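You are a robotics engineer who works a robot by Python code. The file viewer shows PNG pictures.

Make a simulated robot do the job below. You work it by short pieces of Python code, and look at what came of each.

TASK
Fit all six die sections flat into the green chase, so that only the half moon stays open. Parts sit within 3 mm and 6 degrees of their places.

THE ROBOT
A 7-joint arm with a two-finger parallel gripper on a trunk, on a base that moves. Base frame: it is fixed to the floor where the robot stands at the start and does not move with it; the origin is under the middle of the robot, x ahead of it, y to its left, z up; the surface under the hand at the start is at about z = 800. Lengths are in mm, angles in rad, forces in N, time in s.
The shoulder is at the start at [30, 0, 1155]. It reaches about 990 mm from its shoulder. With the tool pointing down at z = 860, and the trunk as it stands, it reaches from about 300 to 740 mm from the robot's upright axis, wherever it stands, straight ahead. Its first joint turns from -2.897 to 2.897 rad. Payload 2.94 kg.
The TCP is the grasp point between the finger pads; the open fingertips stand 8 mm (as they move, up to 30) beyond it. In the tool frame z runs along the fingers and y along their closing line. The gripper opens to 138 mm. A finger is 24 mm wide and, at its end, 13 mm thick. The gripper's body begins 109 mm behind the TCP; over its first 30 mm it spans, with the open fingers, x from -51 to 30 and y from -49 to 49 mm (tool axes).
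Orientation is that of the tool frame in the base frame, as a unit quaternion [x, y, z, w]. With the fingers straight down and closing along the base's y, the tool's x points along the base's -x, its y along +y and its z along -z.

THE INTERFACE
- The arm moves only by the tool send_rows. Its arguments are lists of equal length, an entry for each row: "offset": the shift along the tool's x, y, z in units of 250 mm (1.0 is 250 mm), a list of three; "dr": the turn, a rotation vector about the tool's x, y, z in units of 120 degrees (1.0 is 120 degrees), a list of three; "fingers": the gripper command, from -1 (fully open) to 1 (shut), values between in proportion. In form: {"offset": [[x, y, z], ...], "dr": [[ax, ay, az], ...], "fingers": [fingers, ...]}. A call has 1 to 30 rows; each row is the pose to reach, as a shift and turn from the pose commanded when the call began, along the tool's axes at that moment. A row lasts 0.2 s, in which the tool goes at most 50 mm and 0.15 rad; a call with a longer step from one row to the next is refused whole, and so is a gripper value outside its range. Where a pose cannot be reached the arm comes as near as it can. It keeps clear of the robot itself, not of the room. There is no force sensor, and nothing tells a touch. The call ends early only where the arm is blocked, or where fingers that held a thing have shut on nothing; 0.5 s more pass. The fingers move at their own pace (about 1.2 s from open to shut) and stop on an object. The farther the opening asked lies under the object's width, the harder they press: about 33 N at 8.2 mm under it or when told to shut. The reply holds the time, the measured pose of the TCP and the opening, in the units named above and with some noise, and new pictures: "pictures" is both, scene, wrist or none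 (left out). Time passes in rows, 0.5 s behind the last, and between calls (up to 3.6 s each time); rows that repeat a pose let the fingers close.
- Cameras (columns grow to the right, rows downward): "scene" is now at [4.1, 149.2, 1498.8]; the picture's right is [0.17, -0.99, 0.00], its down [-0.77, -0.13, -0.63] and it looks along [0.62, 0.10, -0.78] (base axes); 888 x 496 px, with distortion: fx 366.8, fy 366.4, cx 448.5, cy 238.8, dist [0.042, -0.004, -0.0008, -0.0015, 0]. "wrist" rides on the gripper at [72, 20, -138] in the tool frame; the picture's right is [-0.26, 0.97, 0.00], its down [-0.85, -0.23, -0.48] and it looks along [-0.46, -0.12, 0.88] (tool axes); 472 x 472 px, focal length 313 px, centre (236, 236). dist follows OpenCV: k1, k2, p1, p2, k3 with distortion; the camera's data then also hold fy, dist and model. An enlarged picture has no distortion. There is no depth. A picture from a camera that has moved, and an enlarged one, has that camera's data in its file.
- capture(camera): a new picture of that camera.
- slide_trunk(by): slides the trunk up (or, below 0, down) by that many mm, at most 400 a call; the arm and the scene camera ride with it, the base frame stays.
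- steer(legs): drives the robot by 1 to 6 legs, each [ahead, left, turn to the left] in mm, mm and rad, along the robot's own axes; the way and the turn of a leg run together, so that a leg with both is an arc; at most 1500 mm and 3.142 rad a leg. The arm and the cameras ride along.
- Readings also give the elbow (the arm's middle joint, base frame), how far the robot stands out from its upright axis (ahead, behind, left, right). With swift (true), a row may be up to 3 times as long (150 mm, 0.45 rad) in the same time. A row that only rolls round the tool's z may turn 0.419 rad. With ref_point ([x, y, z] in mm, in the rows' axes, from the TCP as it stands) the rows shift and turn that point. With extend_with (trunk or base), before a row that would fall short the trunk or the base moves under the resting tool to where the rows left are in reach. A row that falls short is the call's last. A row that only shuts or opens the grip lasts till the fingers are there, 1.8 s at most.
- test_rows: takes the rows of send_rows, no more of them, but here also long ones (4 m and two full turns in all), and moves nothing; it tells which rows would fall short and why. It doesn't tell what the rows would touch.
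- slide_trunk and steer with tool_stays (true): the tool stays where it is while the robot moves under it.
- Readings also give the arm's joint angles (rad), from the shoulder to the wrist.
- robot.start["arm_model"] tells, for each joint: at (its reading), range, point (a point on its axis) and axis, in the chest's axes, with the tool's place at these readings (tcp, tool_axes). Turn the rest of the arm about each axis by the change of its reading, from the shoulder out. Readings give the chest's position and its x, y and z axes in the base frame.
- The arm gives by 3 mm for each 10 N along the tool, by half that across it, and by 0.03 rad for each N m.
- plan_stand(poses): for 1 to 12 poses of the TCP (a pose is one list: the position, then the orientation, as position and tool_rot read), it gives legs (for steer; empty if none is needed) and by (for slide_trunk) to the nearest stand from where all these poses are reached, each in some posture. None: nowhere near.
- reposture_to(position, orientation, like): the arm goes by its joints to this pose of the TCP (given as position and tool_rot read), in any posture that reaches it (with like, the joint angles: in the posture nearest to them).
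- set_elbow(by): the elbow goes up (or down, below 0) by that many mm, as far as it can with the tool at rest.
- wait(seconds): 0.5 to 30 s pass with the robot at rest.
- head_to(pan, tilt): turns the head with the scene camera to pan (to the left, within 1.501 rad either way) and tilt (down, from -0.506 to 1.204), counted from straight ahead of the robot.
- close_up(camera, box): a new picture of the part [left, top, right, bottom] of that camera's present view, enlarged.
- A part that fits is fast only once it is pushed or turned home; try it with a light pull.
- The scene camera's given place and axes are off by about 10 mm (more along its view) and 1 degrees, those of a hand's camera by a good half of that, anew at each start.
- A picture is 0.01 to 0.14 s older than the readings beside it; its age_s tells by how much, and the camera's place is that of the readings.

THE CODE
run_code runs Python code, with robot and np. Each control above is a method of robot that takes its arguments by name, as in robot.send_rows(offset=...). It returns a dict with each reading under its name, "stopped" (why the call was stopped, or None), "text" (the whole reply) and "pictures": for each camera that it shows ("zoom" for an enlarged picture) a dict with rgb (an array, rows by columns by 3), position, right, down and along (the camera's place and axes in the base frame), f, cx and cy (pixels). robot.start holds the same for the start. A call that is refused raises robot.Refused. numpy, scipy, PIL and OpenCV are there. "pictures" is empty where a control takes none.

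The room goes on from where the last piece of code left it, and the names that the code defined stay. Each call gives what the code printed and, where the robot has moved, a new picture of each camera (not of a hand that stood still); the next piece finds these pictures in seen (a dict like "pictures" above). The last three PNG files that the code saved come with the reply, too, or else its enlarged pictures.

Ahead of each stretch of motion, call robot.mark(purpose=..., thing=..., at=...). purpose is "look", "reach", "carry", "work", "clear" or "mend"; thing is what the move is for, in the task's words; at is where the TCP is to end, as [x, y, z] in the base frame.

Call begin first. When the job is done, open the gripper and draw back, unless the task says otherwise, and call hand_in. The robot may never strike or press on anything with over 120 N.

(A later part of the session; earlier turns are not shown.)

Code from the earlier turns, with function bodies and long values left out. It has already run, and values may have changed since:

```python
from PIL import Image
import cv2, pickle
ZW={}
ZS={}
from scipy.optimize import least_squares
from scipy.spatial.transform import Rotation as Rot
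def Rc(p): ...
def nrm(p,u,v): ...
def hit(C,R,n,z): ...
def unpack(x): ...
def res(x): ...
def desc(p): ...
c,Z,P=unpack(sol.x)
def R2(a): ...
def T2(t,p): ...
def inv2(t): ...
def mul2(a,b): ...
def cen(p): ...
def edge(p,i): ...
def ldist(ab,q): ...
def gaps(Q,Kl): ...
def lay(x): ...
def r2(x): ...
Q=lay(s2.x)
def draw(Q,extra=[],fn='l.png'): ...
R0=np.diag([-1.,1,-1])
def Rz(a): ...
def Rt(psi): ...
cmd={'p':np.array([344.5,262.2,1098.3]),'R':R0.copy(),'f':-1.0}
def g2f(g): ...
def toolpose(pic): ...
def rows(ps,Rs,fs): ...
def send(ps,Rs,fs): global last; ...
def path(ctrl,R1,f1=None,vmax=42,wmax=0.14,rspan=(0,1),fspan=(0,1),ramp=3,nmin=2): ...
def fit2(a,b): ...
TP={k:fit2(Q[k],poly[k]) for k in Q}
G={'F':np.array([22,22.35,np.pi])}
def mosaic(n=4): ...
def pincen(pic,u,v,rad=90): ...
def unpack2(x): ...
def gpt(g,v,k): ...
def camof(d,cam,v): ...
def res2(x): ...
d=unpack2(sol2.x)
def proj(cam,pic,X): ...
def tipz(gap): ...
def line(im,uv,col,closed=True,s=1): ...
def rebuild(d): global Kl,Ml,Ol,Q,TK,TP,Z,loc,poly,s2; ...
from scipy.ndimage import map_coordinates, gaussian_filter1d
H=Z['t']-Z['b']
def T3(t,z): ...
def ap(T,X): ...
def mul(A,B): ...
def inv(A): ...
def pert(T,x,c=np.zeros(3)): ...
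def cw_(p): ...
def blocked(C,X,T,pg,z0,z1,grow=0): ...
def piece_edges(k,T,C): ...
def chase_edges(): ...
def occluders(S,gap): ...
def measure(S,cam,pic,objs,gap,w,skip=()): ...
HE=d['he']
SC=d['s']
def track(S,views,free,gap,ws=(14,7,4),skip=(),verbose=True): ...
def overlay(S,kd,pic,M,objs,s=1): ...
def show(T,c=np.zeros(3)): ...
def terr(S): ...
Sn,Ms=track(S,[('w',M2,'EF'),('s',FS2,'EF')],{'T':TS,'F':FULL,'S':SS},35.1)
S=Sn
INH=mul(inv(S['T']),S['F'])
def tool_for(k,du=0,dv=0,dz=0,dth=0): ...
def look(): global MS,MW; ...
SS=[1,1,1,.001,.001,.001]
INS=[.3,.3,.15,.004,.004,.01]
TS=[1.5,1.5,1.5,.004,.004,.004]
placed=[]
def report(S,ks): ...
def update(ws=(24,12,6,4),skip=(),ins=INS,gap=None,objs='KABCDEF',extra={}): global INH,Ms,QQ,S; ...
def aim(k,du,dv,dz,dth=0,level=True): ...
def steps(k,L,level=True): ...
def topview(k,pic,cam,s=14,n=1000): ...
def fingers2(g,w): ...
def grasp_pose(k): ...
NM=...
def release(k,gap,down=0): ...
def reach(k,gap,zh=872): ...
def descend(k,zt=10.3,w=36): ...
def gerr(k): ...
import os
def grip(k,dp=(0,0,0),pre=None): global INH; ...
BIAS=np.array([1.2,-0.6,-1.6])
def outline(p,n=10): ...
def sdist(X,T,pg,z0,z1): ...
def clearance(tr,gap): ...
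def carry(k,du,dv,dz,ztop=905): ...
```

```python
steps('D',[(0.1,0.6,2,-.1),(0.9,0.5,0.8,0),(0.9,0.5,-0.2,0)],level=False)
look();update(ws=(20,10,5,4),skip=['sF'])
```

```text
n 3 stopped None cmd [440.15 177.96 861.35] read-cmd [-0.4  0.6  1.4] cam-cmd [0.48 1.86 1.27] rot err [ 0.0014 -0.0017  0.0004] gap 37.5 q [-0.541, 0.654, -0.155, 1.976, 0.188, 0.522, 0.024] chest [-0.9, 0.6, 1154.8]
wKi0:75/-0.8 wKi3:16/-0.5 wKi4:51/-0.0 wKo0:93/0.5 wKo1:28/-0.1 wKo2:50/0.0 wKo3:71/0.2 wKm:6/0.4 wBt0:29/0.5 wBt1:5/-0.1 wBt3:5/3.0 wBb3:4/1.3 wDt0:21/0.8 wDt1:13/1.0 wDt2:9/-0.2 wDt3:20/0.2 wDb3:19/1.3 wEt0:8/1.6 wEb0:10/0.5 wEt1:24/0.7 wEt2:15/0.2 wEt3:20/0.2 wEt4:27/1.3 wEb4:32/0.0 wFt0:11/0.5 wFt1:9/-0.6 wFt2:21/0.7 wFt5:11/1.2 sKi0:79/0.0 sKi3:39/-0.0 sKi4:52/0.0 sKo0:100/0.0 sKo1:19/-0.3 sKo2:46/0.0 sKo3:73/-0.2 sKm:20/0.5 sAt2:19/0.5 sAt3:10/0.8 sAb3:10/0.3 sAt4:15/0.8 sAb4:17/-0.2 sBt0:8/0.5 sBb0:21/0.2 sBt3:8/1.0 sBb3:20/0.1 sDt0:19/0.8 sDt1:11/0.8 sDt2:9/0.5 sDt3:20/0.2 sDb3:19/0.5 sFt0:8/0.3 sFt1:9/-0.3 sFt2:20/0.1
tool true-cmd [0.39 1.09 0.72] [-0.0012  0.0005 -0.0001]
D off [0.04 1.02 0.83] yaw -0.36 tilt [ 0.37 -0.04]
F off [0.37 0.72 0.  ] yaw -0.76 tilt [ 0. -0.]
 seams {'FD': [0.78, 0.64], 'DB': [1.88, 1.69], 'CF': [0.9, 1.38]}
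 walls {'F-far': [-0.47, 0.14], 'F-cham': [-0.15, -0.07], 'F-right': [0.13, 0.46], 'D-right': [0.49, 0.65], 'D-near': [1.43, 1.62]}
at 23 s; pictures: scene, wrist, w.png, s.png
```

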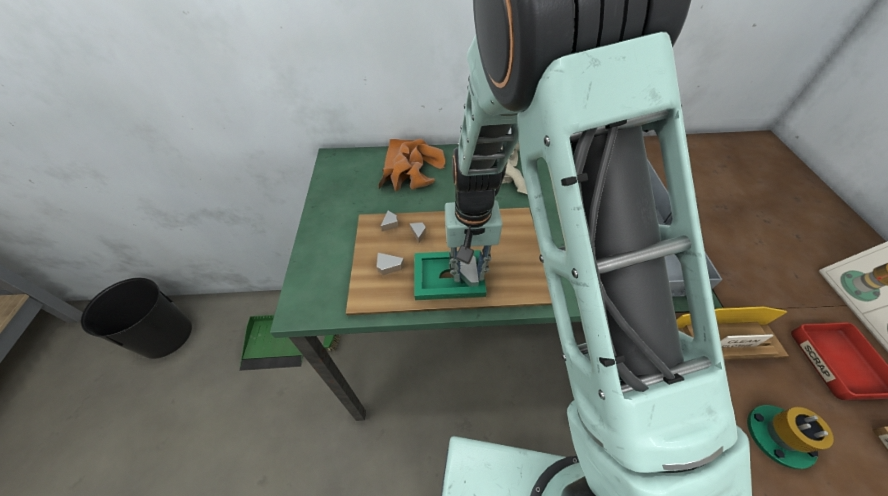

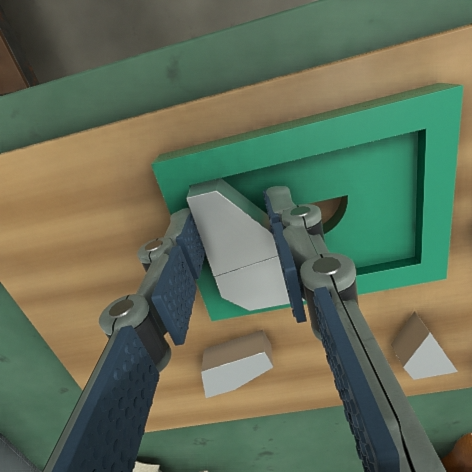

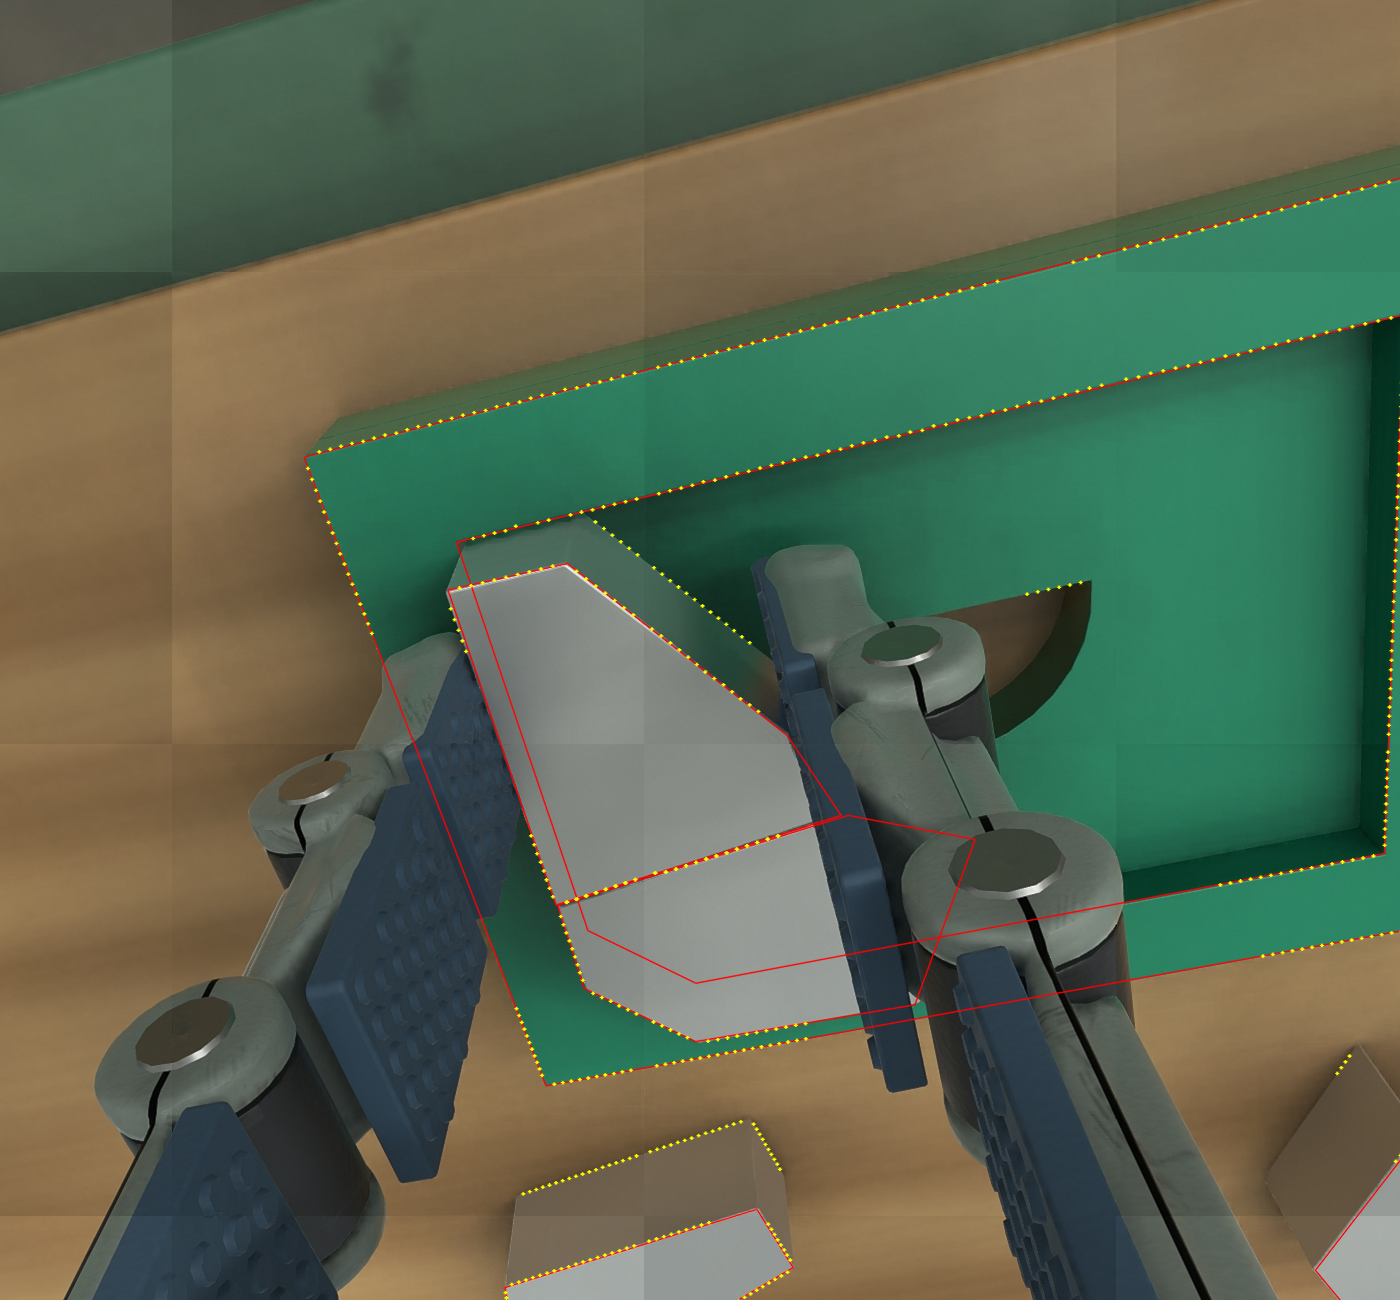

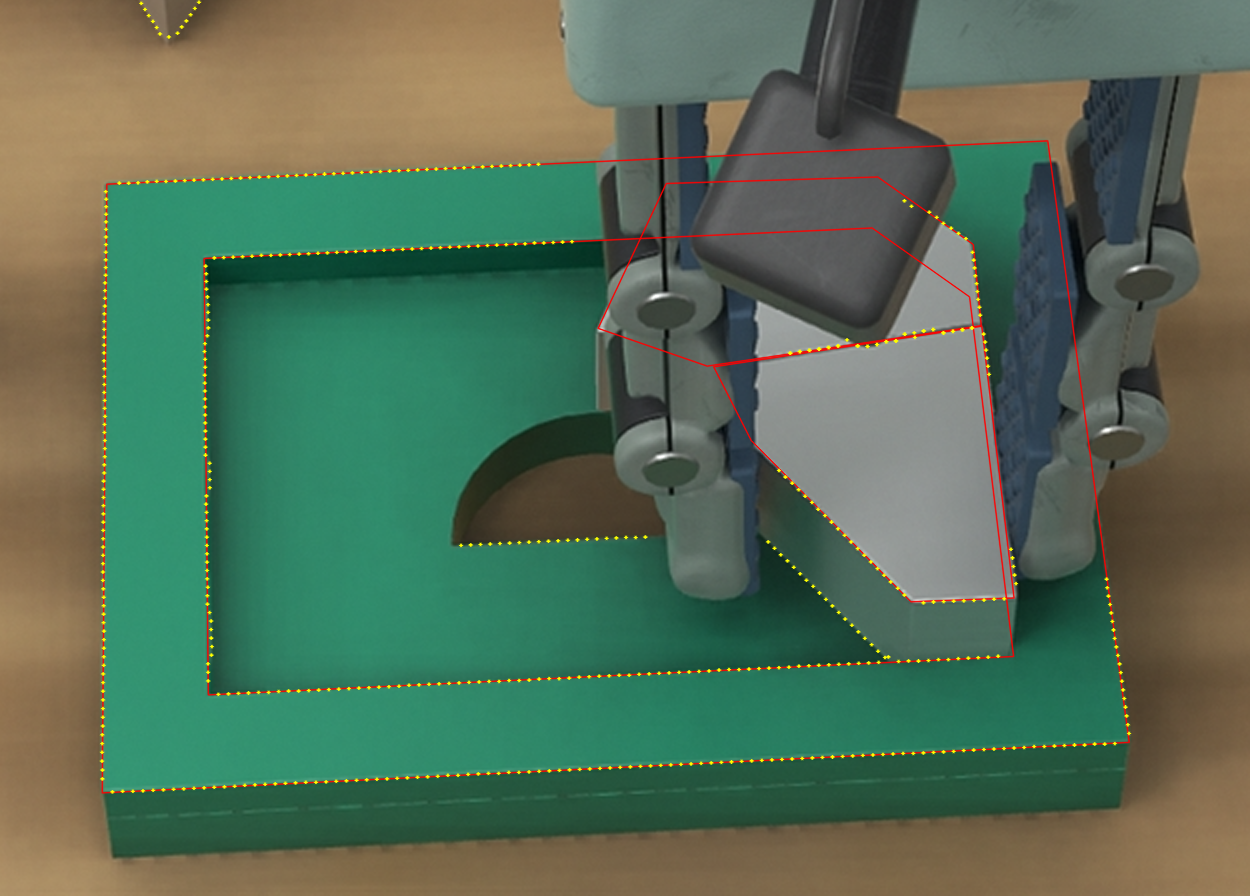

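```python
print(Q['C'].round(1))
G['C']=np.array([-15.5,22.35,0.])
release('D',46,0.8)
reach('C',56)
look();update(ws=(20,10,5,4),extra={'C':[.3,.3,1e-3,1e-5,1e-5,.005]});gerr('C')
```

```text
[[-41.2  39.8]
 [ 11.2  39.6]
 [ -0.5  12.5]
 [-17.    5.1]]
n 2 stopped None cmd [440.15 177.96 860.55] read-cmd [-0.4 -1.3 -0.3] cam-cmd [ 0.99 -0.25 -0.92] rot err [-0.0002 -0.0018  0.0004] gap 46.1 q [-0.538, 0.658, -0.155, 1.981, 0.19, 0.513, 0.023] chest [-0.5, 0.4, 1154.7]
psi -4.073952859336085
13 every row is in reach
n 13 stopped None cmd [577.62 388.76 872.  ] read-cmd [-1.4 -0.2 -1.8] cam-cmd [-0.94  0.47 -1.59] rot err [-0.0005  0.0043  0.0014] gap 56.2 q [-0.707, 1.168, -0.216, 0.874, 0.223, 1.122, 0.593] chest [-0.4, 0.4, 1154.7]
wKo2:9/-0.3 wKo3:8/-2.0 wAt2:38/0.3 wAb2:38/-0.2 wAt3:9/0.6 wBt0:28/0.3 wBb0:31/0.3 wBt2:8/1.6 wBt3:22/0.8 wCt0:32/0.2 wCt3:25/0.1 wCb3:25/-0.1 sKi0:59/-0.2 sKi3:34/0.0 sKi4:52/0.0 sKo0:77/0.0 sKo1:37/0.7 sKo2:51/-0.0 sKo3:73/-0.2 sKm:25/0.5 sAt2:19/0.5 sAt3:10/0.8 sAb3:10/0.3 sAt4:15/0.7 sAb4:17/-0.0 sBt0:8/0.5 sBb0:20/0.2 sBt3:8/1.0 sBb3:21/0.0 sDt0:4/-0.5 sDt1:16/0.5 sDt3:7/2.2 sDb3:15/2.0 sEt0:7/-0.8 sEb0:5/-0.0 sEt4:7/1.8 sEb4:4/-0.9 sFt0:3/0.5 sFt1:7/-0.2 sFt2:4/1.1 sFt4:8/-1.4 sFt5:6/1.2
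tool true-cmd [-0.58  1.41 -0.62] [ 0.0032  0.0069 -0.001 ]
D off [-0.04  0.88 -0.  ] yaw -0.53 tilt [0. 0.]
F off [0.84 0.71 0.  ] yaw -0.82 tilt [0. 0.]
 seams {'FD': [0.79, 0.73], 'DB': [1.78, 1.48], 'CF': [1.31, 1.83]}
 walls {'F-far': [-0.48, 0.17], 'F-cham': [-0.47, -0.38], 'F-right': [-0.35, 0.0], 'D-right': [0.5, 0.81], 'D-near': [1.23, 1.47]}
pad centre in layout [-16.01  22.59  37.38] want [-15.5   22.35] yaw err [0.15 0.41 0.31]
at 27 s; pictures: scene, wrist, w.png, s.png
```

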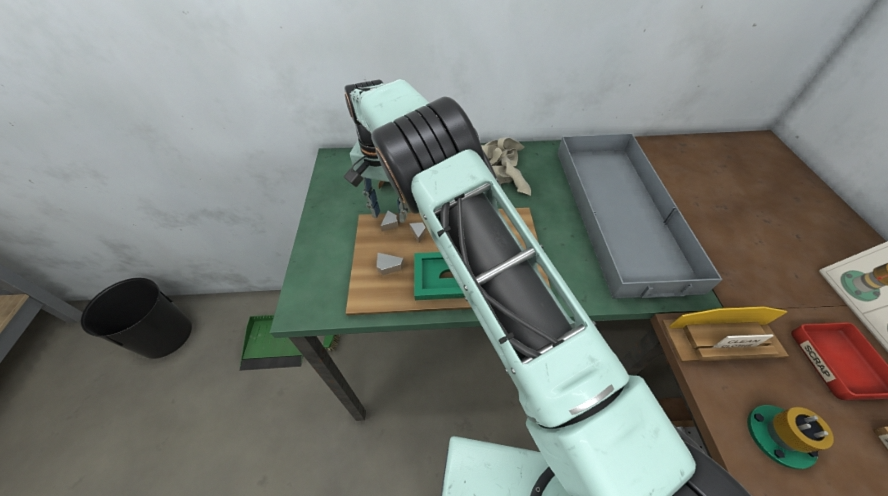

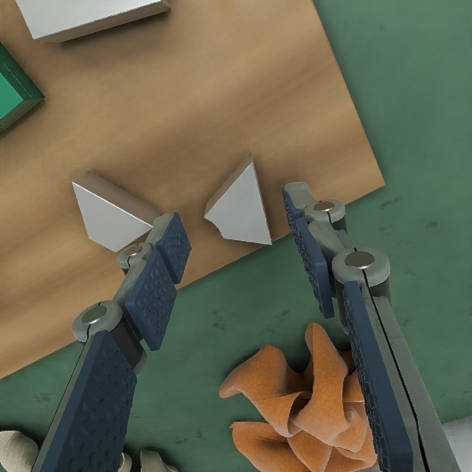

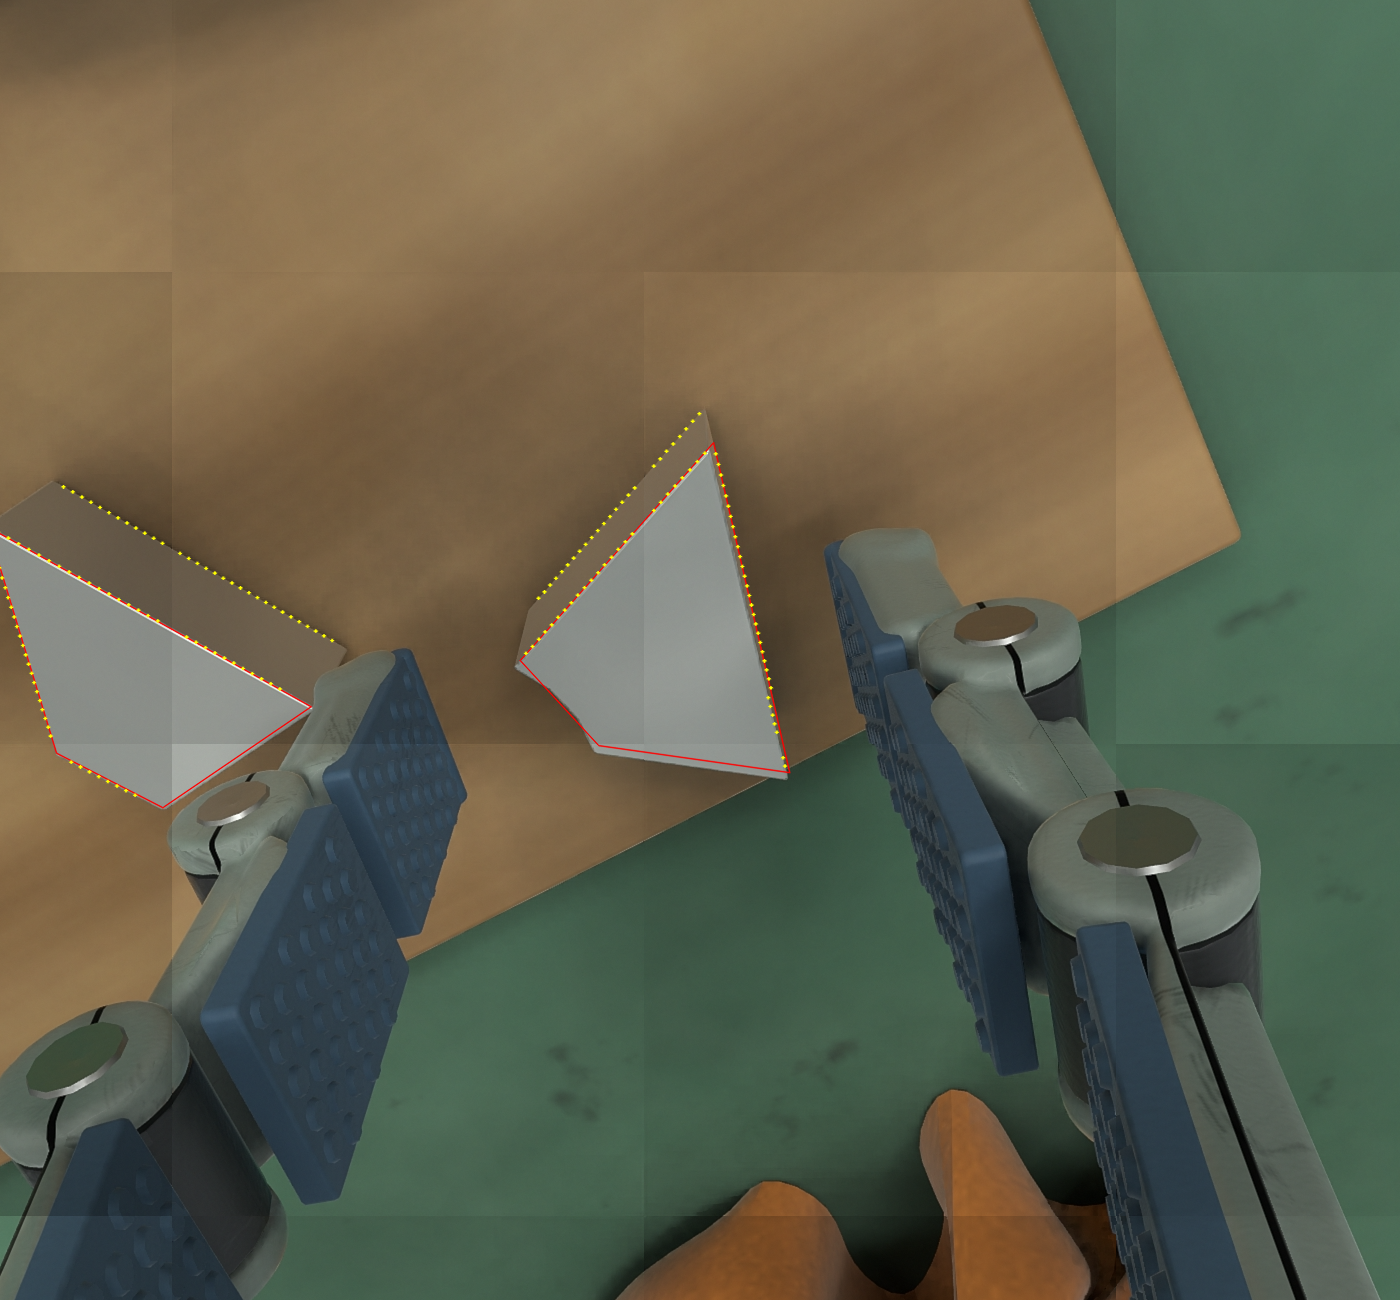

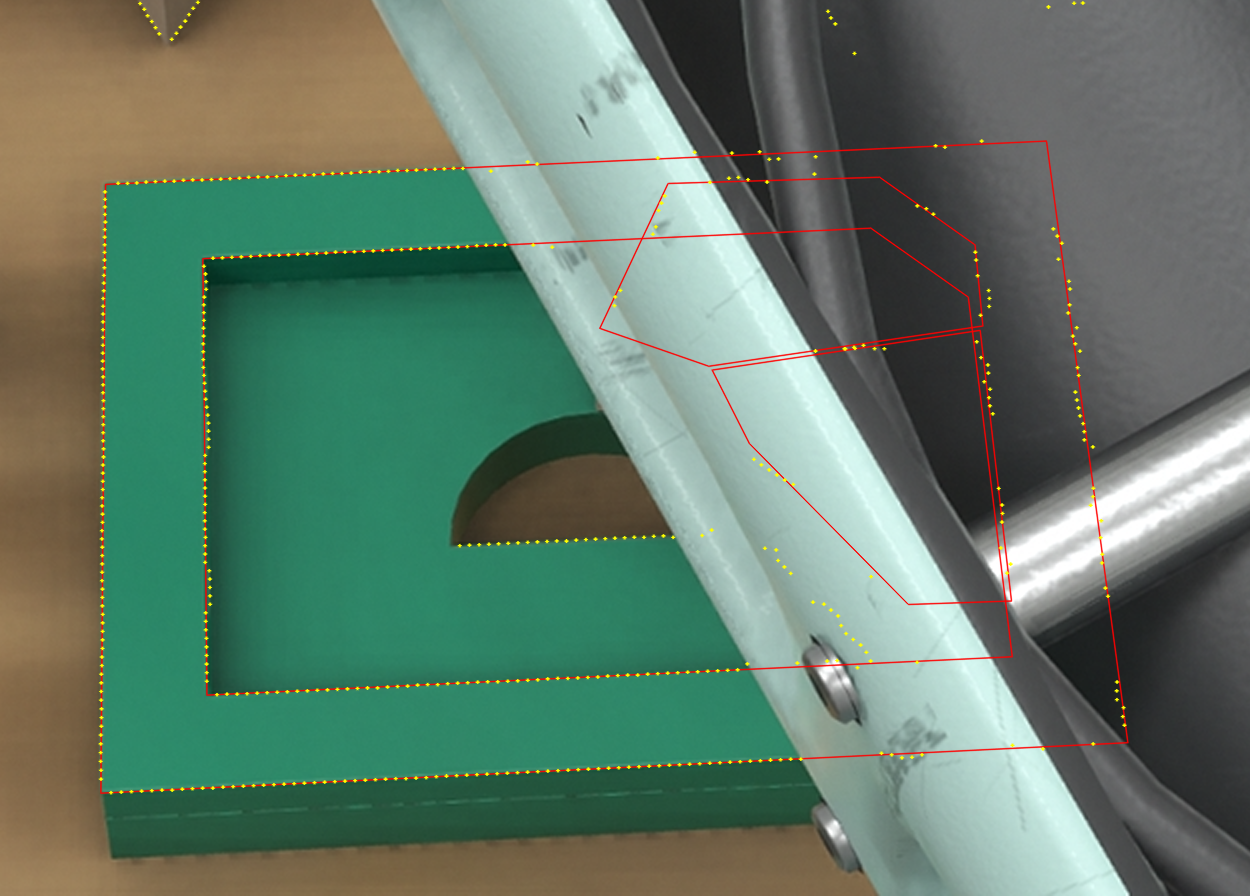

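```python
def setoff(k,du,dv,dth):
    c=np.r_[cen(Q[k]),0];R=Rz(np.radians(dth));S[k]=mul(S['K'],(c+[du,dv,0]-R@c,R))
setoff('F',.15,.4,-.15);setoff('D',.05,.9,-.35)
def mosaic(n=4):
    s=472//n;base=robot.capture(camera='wrist')['pictures']['wrist']['rgb'].astype(float);rows_=[]
    for j in range(n):
        row=[]
        for i in range(n):
            t=robot.close_up(camera='wrist',box=[i*s,j*s,(i+1)*s,(j+1)*s])['pictures']['zoom']
            if i==j==0: m=dict(t)
            gn=base[j*s:(j+1)*s,i*s:(i+1)*s].mean((0,1))/t['rgb'].mean((0,1));row.append(np.clip(t['rgb']*gn+.5,0,255).astype(np.uint8))
        rows_.append(np.hstack(row))
    m['rgb']=np.vstack(rows_);return m
def measure(S,cam,pic,objs,gap,w,skip=()):
    O=occluders(S,gap);out=[]
    if 'lg' not in pic: pic['lg']=np.log(cv2.GaussianBlur(pic['rgb'].astype(np.float32),(0,0),0.7)+25)
    im=pic['lg'];hh,ww=im.shape[:2]
    if ww<1000: O.append(('T',S['T'],np.array([[100,48],[45,48],[45,-8],[100,-8.]]),-175,-112,0))
    for k in objs:
        if k in skip: continue
        for _,nm,a,b in (chase_edges() if k=='K' else piece_edges(k,S[k],cam[0])):
            if k+nm in skip or k+nm[0] in skip: continue
            L=np.linalg.norm(b-a);t=np.arange(1.5,L-1.4,1.5)/L;Xl=a+t[:,None]*(b-a);X=ap(S[k],Xl);ok=np.ones(len(X),bool)
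            if ((X-cam[0])@cam[1][:,2]).min()<20: continue
            for o in O:
                if o[0]!=k: ok&=~blocked(cam[0],X,*o[1:5],(o[5] if not(o[0] in 'ABCDEF' and nm[0]=='t' and abs(S[k][0][2]-o[1][0][2])<2) else 2.5))
            uv=proj(cam,pic,X);e=uv[-1]-uv[0];e/=np.linalg.norm(e);n=np.array([-e[1],e[0]])
            ok&=(uv[:,0]>w+4)&(uv[:,1]>w+4)&(uv[:,0]<ww-w-4)&(uv[:,1]<hh-w-4)
            if ok.sum()<3: continue
            uv=uv[ok];Xl=Xl[ok];s=np.arange(-w-2,w+2.01,.25);tt=np.arange(-3,3.1,1)
            pp=uv[:,None,None]+s[None,:,None,None]*n+tt[None,None,:,None]*e-.5
            pr=np.stack([map_coordinates(im[...,c],[pp[...,1],pp[...,0]],order=1).mean(2) for c in range(3)],-1)
            gr=np.linalg.norm(gaussian_filter1d(pr,3,axis=1,order=1),axis=2)*4
            gr[:,:8]=0;gr[:,-8:]=0;j=gr.argmax(1);m=gr.max(1);good=(m>0.02)&(j>8)&(j<len(s)-9);q=uv+s[j][:,None]*n
            if ww>1000: good&=(np.abs((q+236)%472-236)>2).all(1)
            if good.sum()<3: continue
            out.append(dict(k=k,nm=nm,Xl=Xl[good],uv=q[good],n=n,w=np.clip(m[good]/0.05,.3,1)*(0.6 if nm[0]=='b' else 1)))
    return out
def update(ws=(24,12,6,4),skip=(),ins=INS,gap=None,objs='KABCDEF',extra={},pf=0.03,save='ws',verbose=True):
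    global S,Ms,INH,QQ
    S=dict(S);S['T']=toolpose(MW);h=S['held'];free={'T':TS,'S':SS}
    if h: S[h]=mul(S['T'],INH);free[h]=ins
    for k in placed: free[k]=[pf,pf,1e-3,1e-5,1e-5,pf/40]
    free.update(extra)
    S,Ms=track(S,[('w',MW,objs),('s',MS,objs)],free,gap or last['finger_gap'],ws=ws,skip=skip,verbose=verbose)
    if h: INH=mul(inv(S['T']),S[h])
    terr(S);QQ=report(S,placed+([h] if h else []))
    if 'w' in save: Image.fromarray(overlay(S,'w',MW,Ms[0],objs)[300:1400,400:1600]).save('w.png')
    if 's' in save: Image.fromarray(overlay(S,'s',MS,Ms[1],objs,2)[100:,250:1500]).save('s.png')
def shapecheck(k):
    cam=mul(inv(S[k]),mul(S['T'],HE))
    for m in measure(S,mul(S['T'],HE),MW,k,last['finger_gap'],6):
        i=int(m['nm'][1:]);X=np.array([hit(*cam,nrm(MW,*q),H if m['nm'][0]=='t' else 0)[:2] for q in m['uv']]);a,b=edge(Q[k],i)
        t=(X-a)@(b-a)/((b-a)@(b-a));e=np.array([ldist((a,b),x) for x in X]);pf=np.polyfit(t,e,1);print(k,m['nm'],'outward',np.polyval(pf,[0,1]).round(2),'sd',np.std(e-np.polyval(pf,t)).round(2))
S['C']=T3(TP['C'],Z['b'])
update(skip=['sD','sF','sE','sKo1'],extra={'C':[.5,.5,1e-3,1e-5,1e-5,.01]},save='w');gerr('C');shapecheck('C');shapecheck('B')
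print(show(S['C'],np.r_[cen(Q['C']),0]),show(T3(TP['C'],Z['b']),np.r_[cen(Q['C']),0]))
p,psi=grasp_pose('C');f=np.vstack([outline(q) for q in fingers2(np.r_[p[:2],psi],56)]);print('finger to B',sdist(np.c_[f,np.full(len(f),815)],S['B'],Q['B'],0,H))
```

```text
wKo2:10/-0.6 wKo3:8/-1.9 wAt2:38/0.1 wAb2:39/-0.4 wAt3:9/0.2 wBt0:30/0.3 wBb0:31/0.2 wBt2:8/2.1 wBt3:22/0.5 wCt0:34/0.0 wCt3:27/0.0 wCb3:27/-0.0 sKi0:60/-0.2 sKi3:33/-0.0 sKi4:52/0.1 sKo0:76/0.0 sKo2:41/-0.0 sKo3:73/-0.2 sKm:23/0.5 sAt2:19/0.5 sAt3:10/0.8 sAb3:10/0.3 sAt4:15/0.8 sAb4:17/-0.2 sBt0:8/0.5 sBb0:20/0.2 sBt3:8/1.0 sBb3:21/0.0
tool true-cmd [-0.6   1.67 -0.47] [ 0.0018  0.0065 -0.0002]
D off [ 0.05  0.9  -0.  ] yaw -0.35 tilt [0. 0.]
F off [ 0.15  0.4  -0.  ] yaw -0.15 tilt [-0. -0.]
 seams {'FD': [0.45, 0.75], 'DB': [1.81, 1.63], 'CF': [1.04, 1.21]}
 walls {'F-far': [0.04, 0.3], 'F-cham': [0.26, 0.12], 'F-right': [0.39, 0.55], 'D-right': [0.49, 0.64], 'D-near': [1.31, 1.5]}
pad centre in layout [-16.04  22.61  37.53] want [-15.5   22.35] yaw err [0.07 0.38 0.36]
C t0 outward [ 0.09 -0.36] sd 0.24
C t3 outward [ 0.03 -0.03] sd 0.03
C b3 outward [0.05 0.15] sd 0.01
B t0 outward [-0.01  0.11] sd 0.01
B b0 outward [0.08 0.18] sd 0.01
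B t2 outward [0.41 0.37] sd 0.03
B t3 outward [0.05 0.12] sd 0.02
[579.78 394.31 809.  ] yaw -4.44 tilt [-0.  0.] [580.  392.9 809. ] yaw -4.07 tilt [0. 0.]
finger to B 5.45389345581431
at 27 s; pictures: w.png
```

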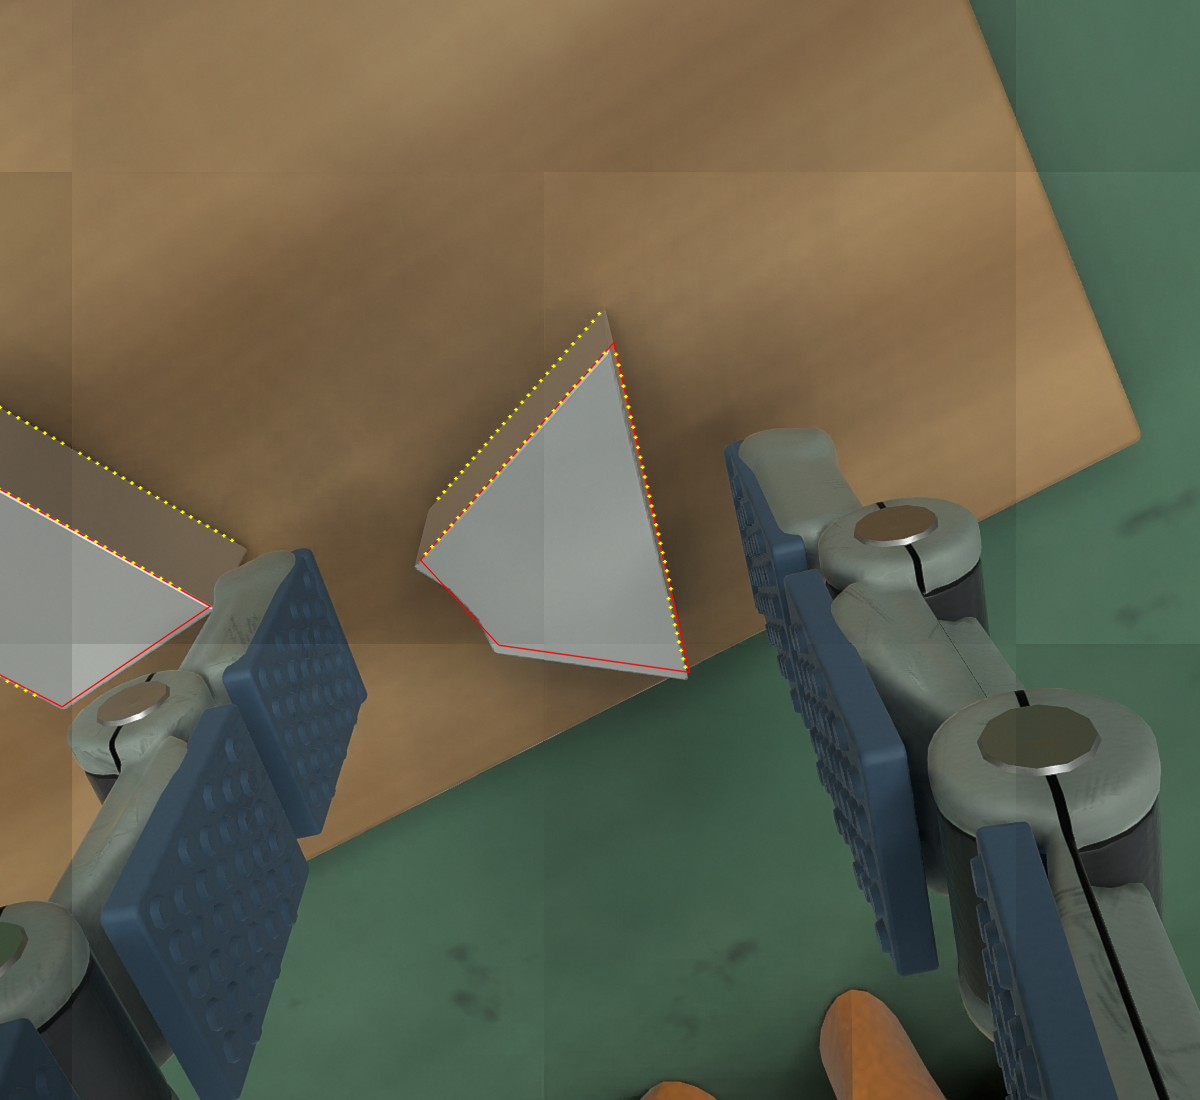

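```python
im=overlay(S,'w',MW,[],'C',3)[580*3:1000*3,790*3:1120*3];raw=cv2.resize(MW['rgb'][580:1000,790:1120],None,fx=3,fy=3,interpolation=cv2.INTER_CUBIC)
Image.fromarray(np.hstack([raw,im])).save('w.png')
```

```text
at 27 s; pictures: w.png
```

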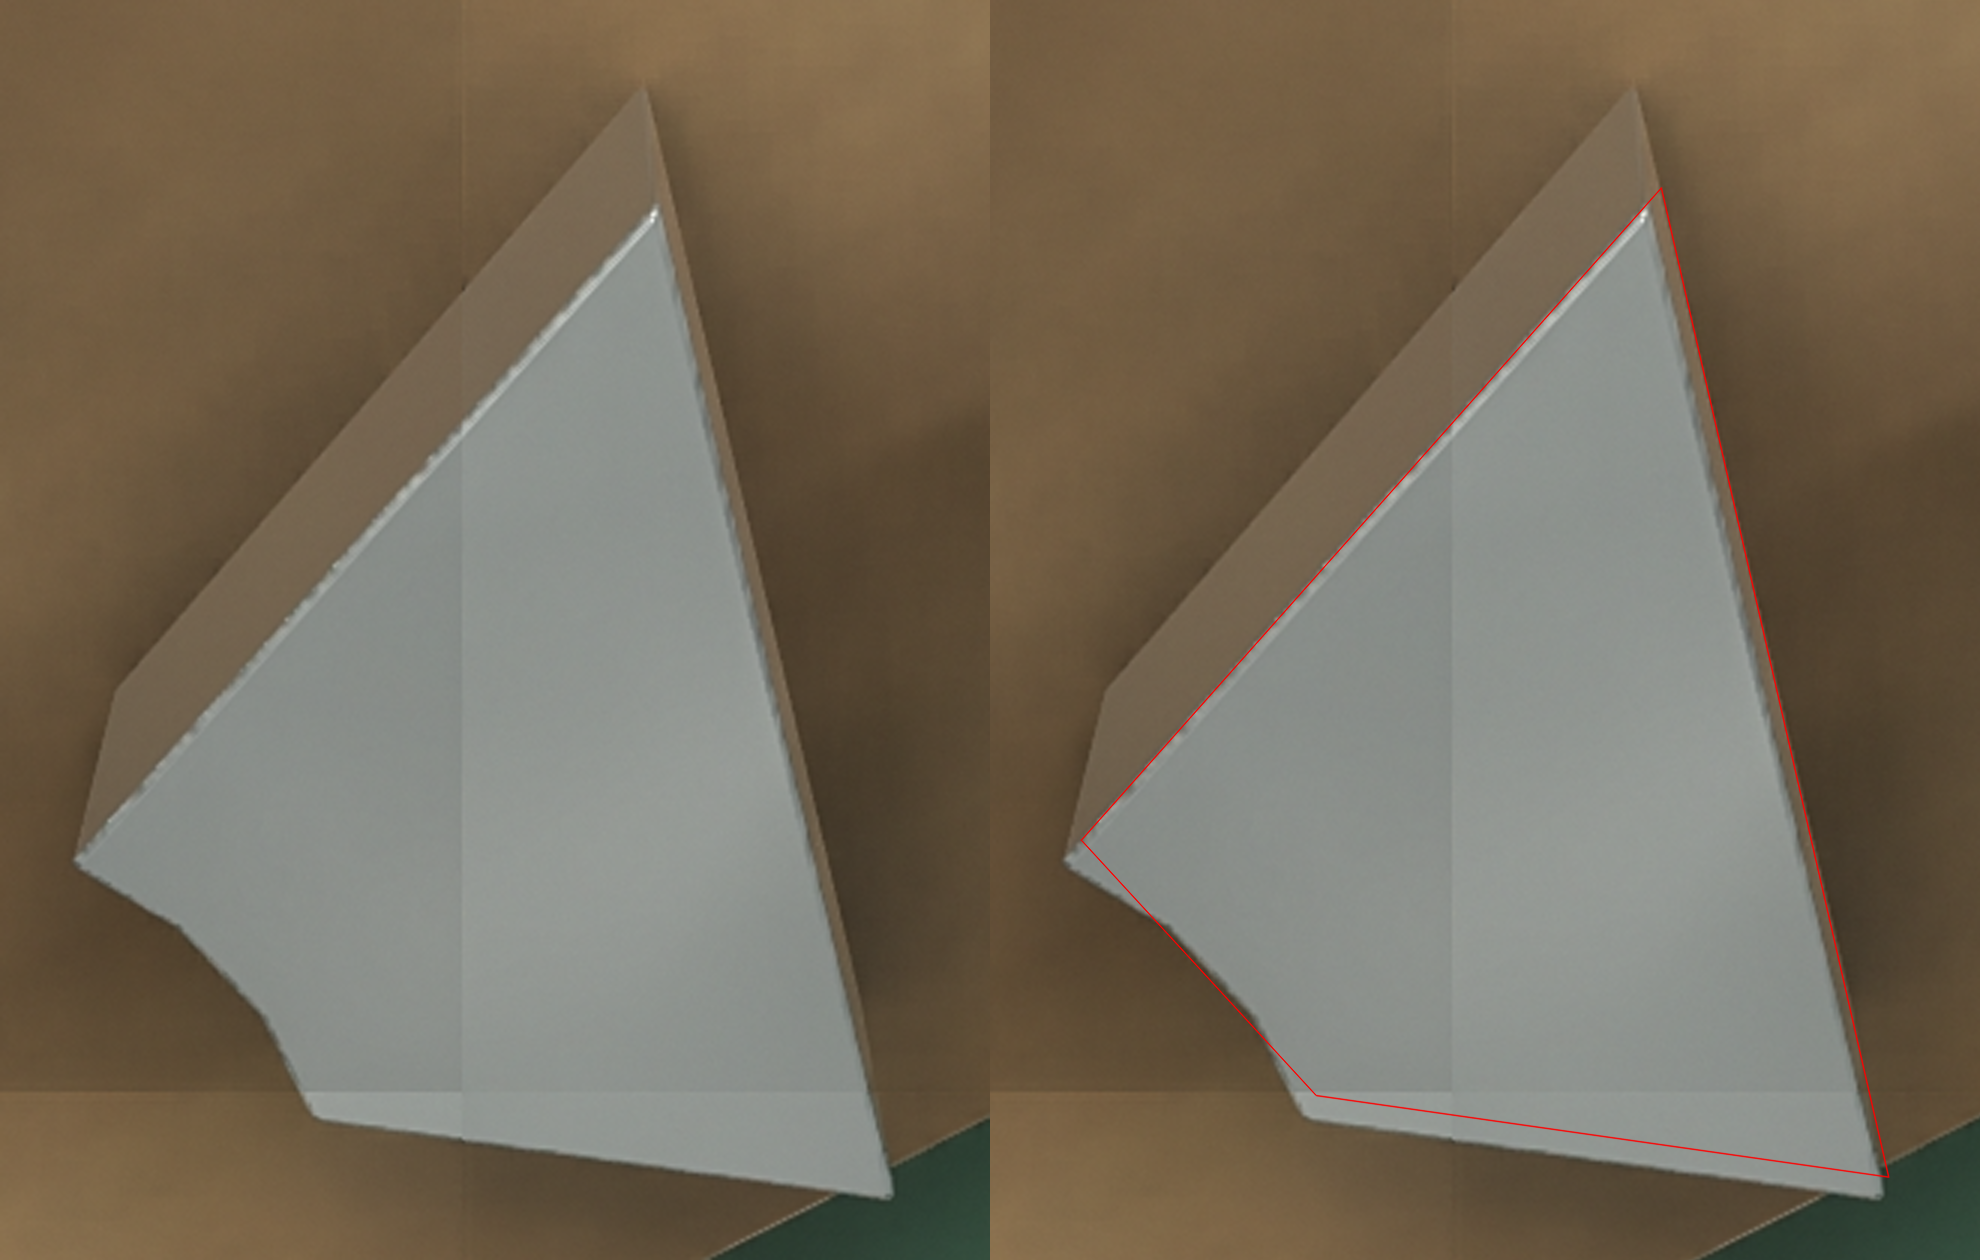

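```python
for ws in [(24,),(24,12),(24,12,8,6,4)]:
    S['C']=T3(TP['C'],Z['b'])
    update(ws=ws,objs='KABC',skip=['sKo1'],extra={'C':[.5,.5,1e-3,1e-5,1e-5,.01]},save='');gerr('C')
```

```text
wKo2:8/0.4 wKo3:7/-0.6 wAt2:33/1.2 wAb2:38/-0.6 wAt3:8/1.1 wBt0:29/1.1 wBb0:32/0.5 wBt2:7/0.8 wBt3:23/0.6 wCt0:33/1.6 wCt1:17/2.6 wCt3:26/1.0 wCb3:16/2.5 sKi0:65/-0.0 sKi3:39/-0.2 sKi4:52/0.0 sKo0:86/-0.0 sKo2:58/-0.2 sKo3:73/-0.3 sKm:26/0.5 sAt2:16/0.6 sAt3:10/0.7 sAb3:10/-0.0 sAt4:12/0.7 sAb4:14/-0.2 sBt0:4/0.5 sBb0:18/0.3 sBt3:4/0.7 sBb3:17/-0.1
tool true-cmd [-0.24  1.71 -1.79] [-0.0066  0.0135 -0.0018]
D off [0.05 0.9  0.  ] yaw -0.35 tilt [-0. -0.]
F off [ 0.15  0.4  -0.  ] yaw -0.15 tilt [-0.  0.]
 seams {'FD': [0.45, 0.75], 'DB': [1.81, 1.63], 'CF': [1.04, 1.21]}
 walls {'F-far': [0.04, 0.3], 'F-cham': [0.26, 0.12], 'F-right': [0.39, 0.55], 'D-right': [0.49, 0.64], 'D-near': [1.31, 1.5]}
pad centre in layout [-15.94  22.99  36.21] want [-15.5   22.35] yaw err [-0.43  0.74  0.66]
wKo2:9/0.3 wKo3:8/-0.7 wAt2:35/1.1 wAb2:39/-0.4 wAt3:9/1.1 wBt0:30/1.1 wBb0:31/0.5 wBt2:7/0.9 wBt3:22/0.7 wCt0:33/1.3 wCt1:18/3.1 wCt3:26/0.7 wCb3:27/1.6 sKi0:63/-0.1 sKi3:37/-0.2 sKi4:52/-0.0 sKo0:83/-0.0 sKo2:48/-0.2 sKo3:73/-0.3 sKm:25/0.4 sAt2:18/0.6 sAt3:10/0.8 sAb3:10/0.0 sAt4:14/0.8 sAb4:16/-0.3 sBt0:7/0.5 sBb0:20/0.2 sBt3:6/0.8 sBb3:20/0.0
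tool true-cmd [-0.2   1.65 -1.63] [-0.0049  0.0134 -0.0021]
D off [0.05 0.9  0.  ] yaw -0.35 tilt [-0. -0.]
F off [ 0.15  0.4  -0.  ] yaw -0.15 tilt [-0.  0.]
 seams {'FD': [0.45, 0.75], 'DB': [1.81, 1.63], 'CF': [1.04, 1.21]}
 walls {'F-far': [0.04, 0.3], 'F-cham': [0.26, 0.12], 'F-right': [0.39, 0.55], 'D-right': [0.49, 0.64], 'D-near': [1.31, 1.5]}
pad centre in layout [-15.91  22.97  36.37] want [-15.5   22.35] yaw err [-0.34  0.74  0.78]
wKo2:10/-0.6 wKo3:8/-1.7 wAt2:38/0.1 wAb2:39/-0.4 wAt3:9/0.4 wBt0:30/0.3 wBb0:31/0.1 wBt2:8/2.0 wBt3:22/0.5 wCt0:34/0.0 wCt3:27/0.0 wCb3:27/-0.0 sKi0:60/-0.1 sKi3:33/-0.0 sKi4:52/0.1 sKo0:76/-0.0 sKo2:41/-0.0 sKo3:73/-0.2 sKm:23/0.5 sAt2:19/0.5 sAt3:10/0.8 sAb3:10/0.3 sAt4:15/0.8 sAb4:17/-0.2 sBt0:8/0.5 sBb0:20/0.2 sBt3:8/1.0 sBb3:21/0.0
tool true-cmd [-0.59  1.67 -0.48] [ 0.0017  0.0067 -0.0003]
D off [0.05 0.9  0.  ] yaw -0.35 tilt [-0. -0.]
F off [ 0.15  0.4  -0.  ] yaw -0.15 tilt [-0.  0.]
 seams {'FD': [0.45, 0.75], 'DB': [1.81, 1.63], 'CF': [1.04, 1.21]}
 walls {'F-far': [0.04, 0.3], 'F-cham': [0.26, 0.12], 'F-right': [0.39, 0.55], 'D-right': [0.49, 0.64], 'D-near': [1.31, 1.5]}
pad centre in layout [-16.03  22.61  37.52] want [-15.5   22.35] yaw err [0.07 0.39 0.35]
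at 27 s; pictures: none, as the robot has not moved
```

```python
Sst={k:T3(TP[k],Z['b']) for k in Q};Sst['K']=S['K'];Sst['S']=SC;Sst['T']=d['T'][0];Sst['held']=None
def edge_offsets(S_,k,cam,pic,gap,w=4):
    cl=mul(inv(S_[k]),cam);out={}
    for m in measure(S_,cam,pic,k,gap,w):
        if m['nm'][0]!='t': continue
        i=int(m['nm'][1:]);X=np.array([hit(*cl,nrm(pic,*(q+0.35*m['n'])),H)[:2] for q in m['uv']]);a,b=edge(Q[k],i)
        t=(X-a)@(b-a)/((b-a)@(b-a));e=np.array([ldist((a,b),x) for x in X])
        if np.ptp(t)>.5: out[i]=np.polyval(np.polyfit(t,e,1),[0,1])
    return out
def reshape(k,off):
    p=Q[k];n=len(p);L=[]
    for i in range(n):
        a,b=edge(p,i);e=(b-a)/np.linalg.norm(b-a);nn=np.array([-e[1],e[0]]);o=off.get(i,[.1,.1]);L.append(np.cross(np.r_[a+o[0]*nn,1],np.r_[b+o[1]*nn,1]))
    V=np.array([np.cross(L[i-1],L[i]) for i in range(n)]);return V[:,:2]/V[:,2:]
Qold={k:v.copy() for k,v in Q.items()};Qn={}
for k in Q:
    a=edge_offsets(Sst,k,camof(d,'w',0),ZW[k],138);b=edge_offsets(Sst,k,SC,ZS[k],138)
    print(k,{i:v.round(2).tolist() for i,v in a.items()},'\n ',{i:v.round(2).tolist() for i,v in b.items()})
    Qn[k]=reshape(k,{i:(a[i]+b[i])/2 if len(a)==len(b) else a[i] for i in a})
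loc={k:Qn[k]-cen(Qn[k]) for k in Q}
s3=least_squares(r2,np.r_[np.concatenate([np.r_[cen(Qn[k]),0] for k in 'ABCDEF']),1,.5]);print(s3.x[18:],s3.fun.round(2))
print([(s3.x[3*i:3*i+3]-np.r_[cen(Qn[k]),0]).round(3) for i,k in enumerate('ABCDEF')])
```

```text
A {} 
  {1: [0.15, 0.22], 2: [0.09, -0.02], 3: [-0.08, -0.08], 4: [0.03, 0.3]}
B {} 
  {0: [0.14, 0.26], 1: [0.32, 0.15], 2: [-0.03, -0.03], 3: [-0.1, -0.0]}
C {} 
  {}
D {} 
  {0: [0.3, 0.27], 1: [0.17, -0.06], 2: [-0.04, -0.04], 3: [0.22, 0.16]}
E {} 
  {2: [0.05, 0.16], 3: [-0.11, 0.01], 4: [0.01, 0.13]}
F {} 
  {0: [0.28, 0.17], 1: [0.17, 0.22], 2: [0.1, 0.17], 4: [-0.15, 0.07], 5: [-0.08, 0.13]}
[0.9671166  0.46405733] [-0.08  0.07  0.    0.04 -0.05  0.09 -0.17  0.09  0.08 -0.05 -0.03  0.06 -0.08  0.09  0.07 -0.12 -0.03  0.09  0.09 -0.06 -0.07  0.03 -0.01  0.05
 -0.13  0.04  0.08 -0.02  0.13 -0.13 -0.05 -0.05 -0.06  0.09  0.15]
[array([-0.015,  0.01 ,  0.   ]), array([-0.001, -0.015, -0.   ]), array([0.   , 0.016, 0.   ]), array([ 0.015, -0.011, -0.   ]), array([-0.016, -0.011,  0.   ]), array([ 0.014,  0.009, -0.   ])]
at 27 s; pictures: none, as the robot has not moved
```

```python
Sst['T']=(d['T'][0][0]+[0,0,2000],d['T'][0][1])
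for k in Q:
    a=edge_offsets(Sst,k,camof(d,'w',0),ZW[k],138);b=edge_offsets(Sst,k,SC,ZS[k],138)
    print(k,{i:v.round(2).tolist() for i,v in a.items()},'\n ',{i:v.round(2).tolist() for i,v in b.items()})
    Qn[k]=reshape(k,{i:(a[i]+b[i])/2 if k!='E' else a[i] for i in a})
loc={k:Qn[k]-cen(Qn[k]) for k in Q}
s3=least_squares(r2,np.r_[np.concatenate([np.r_[cen(Qn[k]),0] for k in 'ABCDEF']),1,.5]);print(s3.x[18:],s3.fun.round(2))
print([(s3.x[3*i:3*i+3]-np.r_[cen(Qn[k]),0]).round(3) for i,k in enumerate('ABCDEF')])
Q=lay(s3.x)
for k in 'ABCE': TP[k]=fit2(Q[k],T2(TP[k],Qn[k]));S[k]=T3(TP[k],Z['b'])
update(ws=(24,12,7),objs='KABC',skip=['sKo1'],extra={k:[.3,.3,1e-3,1e-5,1e-5,.005] for k in 'ABC'},save='w');gerr('C');shapecheck('C');shapecheck('B')
```

```text
A {1: [-0.06, 0.03], 2: [0.09, 0.0], 3: [0.1, 0.1], 4: [0.14, 0.42]} 
  {1: [0.15, 0.22], 2: [0.09, -0.02], 3: [-0.08, -0.08], 4: [0.03, 0.3]}
B {0: [0.01, 0.07], 1: [0.16, -0.03], 2: [0.17, 0.17], 3: [0.15, 0.24]} 
  {0: [0.14, 0.26], 1: [0.32, 0.15], 2: [-0.03, -0.03], 3: [-0.1, -0.0]}
C {0: [0.02, -0.09], 1: [0.2, 0.08], 3: [0.3, 0.16]} 
  {0: [0.28, 0.18], 1: [0.15, 0.03], 3: [0.08, -0.06]}
D {0: [-0.02, 0.09], 1: [0.24, 0.07], 2: [0.26, 0.31], 3: [0.26, 0.24]} 
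  {0: [0.3, 0.27], 1: [0.17, -0.06], 2: [-0.04, -0.04], 3: [0.22, 0.16]}
E {0: [0.11, 0.08], 1: [0.1, -0.09], 2: [-0.13, 0.04], 3: [0.11, 0.09], 4: [0.11, 0.28]} 
  {0: [-0.03, 0.06], 1: [0.2, 0.16], 2: [0.05, 0.16], 3: [-0.11, 0.01], 4: [0.01, 0.13]}
F {0: [0.28, 0.13], 1: [-0.06, 0.04], 2: [-0.08, -0.04], 4: [0.16, 0.34], 5: [0.09, 0.15]} 
  {0: [0.28, 0.17], 1: [0.17, 0.22], 2: [0.1, 0.17], 4: [-0.15, 0.07], 5: [-0.08, 0.13]}
[0.80264808 0.56988436] [-0.04 -0.02  0.02  0.03  0.02  0.02 -0.03 -0.    0.01  0.    0.03 -0.01 -0.02  0.06 -0.06 -0.09  0.03  0.1   0.05 -0.02 -0.06 -0.02  0.02  0.02
 -0.05  0.01  0.05 -0.    0.02 -0.02 -0.04  0.    0.01  0.    0.07]
[array([ 0.032, -0.048, -0.002]), array([-0.04,  0.11, -0.  ]), array([ 0.074, -0.074,  0.005]), array([-0.097,  0.078,  0.002]), array([ 0.082,  0.207, -0.001]), array([-0.111, -0.091, -0.001])]
wKo2:10/-0.2 wKo3:8/-0.2 wAt2:38/0.5 wAb2:39/-0.8 wAt3:9/0.2 wBt0:30/0.2 wBb0:31/-0.7 wBt2:7/-0.5 wBt3:23/0.0 wCt0:33/1.0 wCt1:17/0.8 wCt3:26/0.3 wCb3:26/0.6 sKi0:60/-0.1 sKi3:38/0.0 sKi4:52/0.1 sKo0:76/-0.0 sKo2:46/0.0 sKo3:73/-0.2 sKm:23/0.4 sAt2:19/-0.0 sAt3:10/-0.0 sAb3:10/-0.8 sAt4:15/0.4 sAb4:17/-0.6 sBt0:8/-0.0 sBb0:21/-0.3 sBt3:7/0.3 sBb3:21/-0.5
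tool true-cmd [-0.58  0.59 -2.6 ] [-0.0023  0.0098 -0.0012]
D off [ 0.05  0.9  -0.  ] yaw -0.35 tilt [ 0. -0.]
F off [ 0.15  0.4  -0.  ] yaw -0.15 tilt [-0.  0.]
 seams {'FD': [0.15, 0.32], 'DB': [1.48, 1.27], 'CF': [0.75, 0.79]}
 walls {'F-far': [0.1, 0.27], 'F-cham': [0.12, 0.14], 'F-right': [0.44, 0.55], 'D-right': [0.43, 0.67], 'D-near': [1.31, 1.44]}
pad centre in layout [-15.73  22.79  35.4 ] want [-15.5   22.35] yaw err [-0.17  0.55  0.7 ]
C t0 outward [ 0.16 -0.08] sd 0.24
C t1 outward [0.01 0.29] sd 0.01
C t3 outward [-0.03  0.13] sd 0.03
C b3 outward [0.06 0.34] sd 0.01
B t0 outward [0.01 0.06] sd 0.01
B b0 outward [-0.03 -0.04] sd 0.0
B t2 outward [-0.03 -0.13] sd 0.02
B t3 outward [ 0.04 -0.01] sd 0.01
at 27 s; pictures: w.png
```

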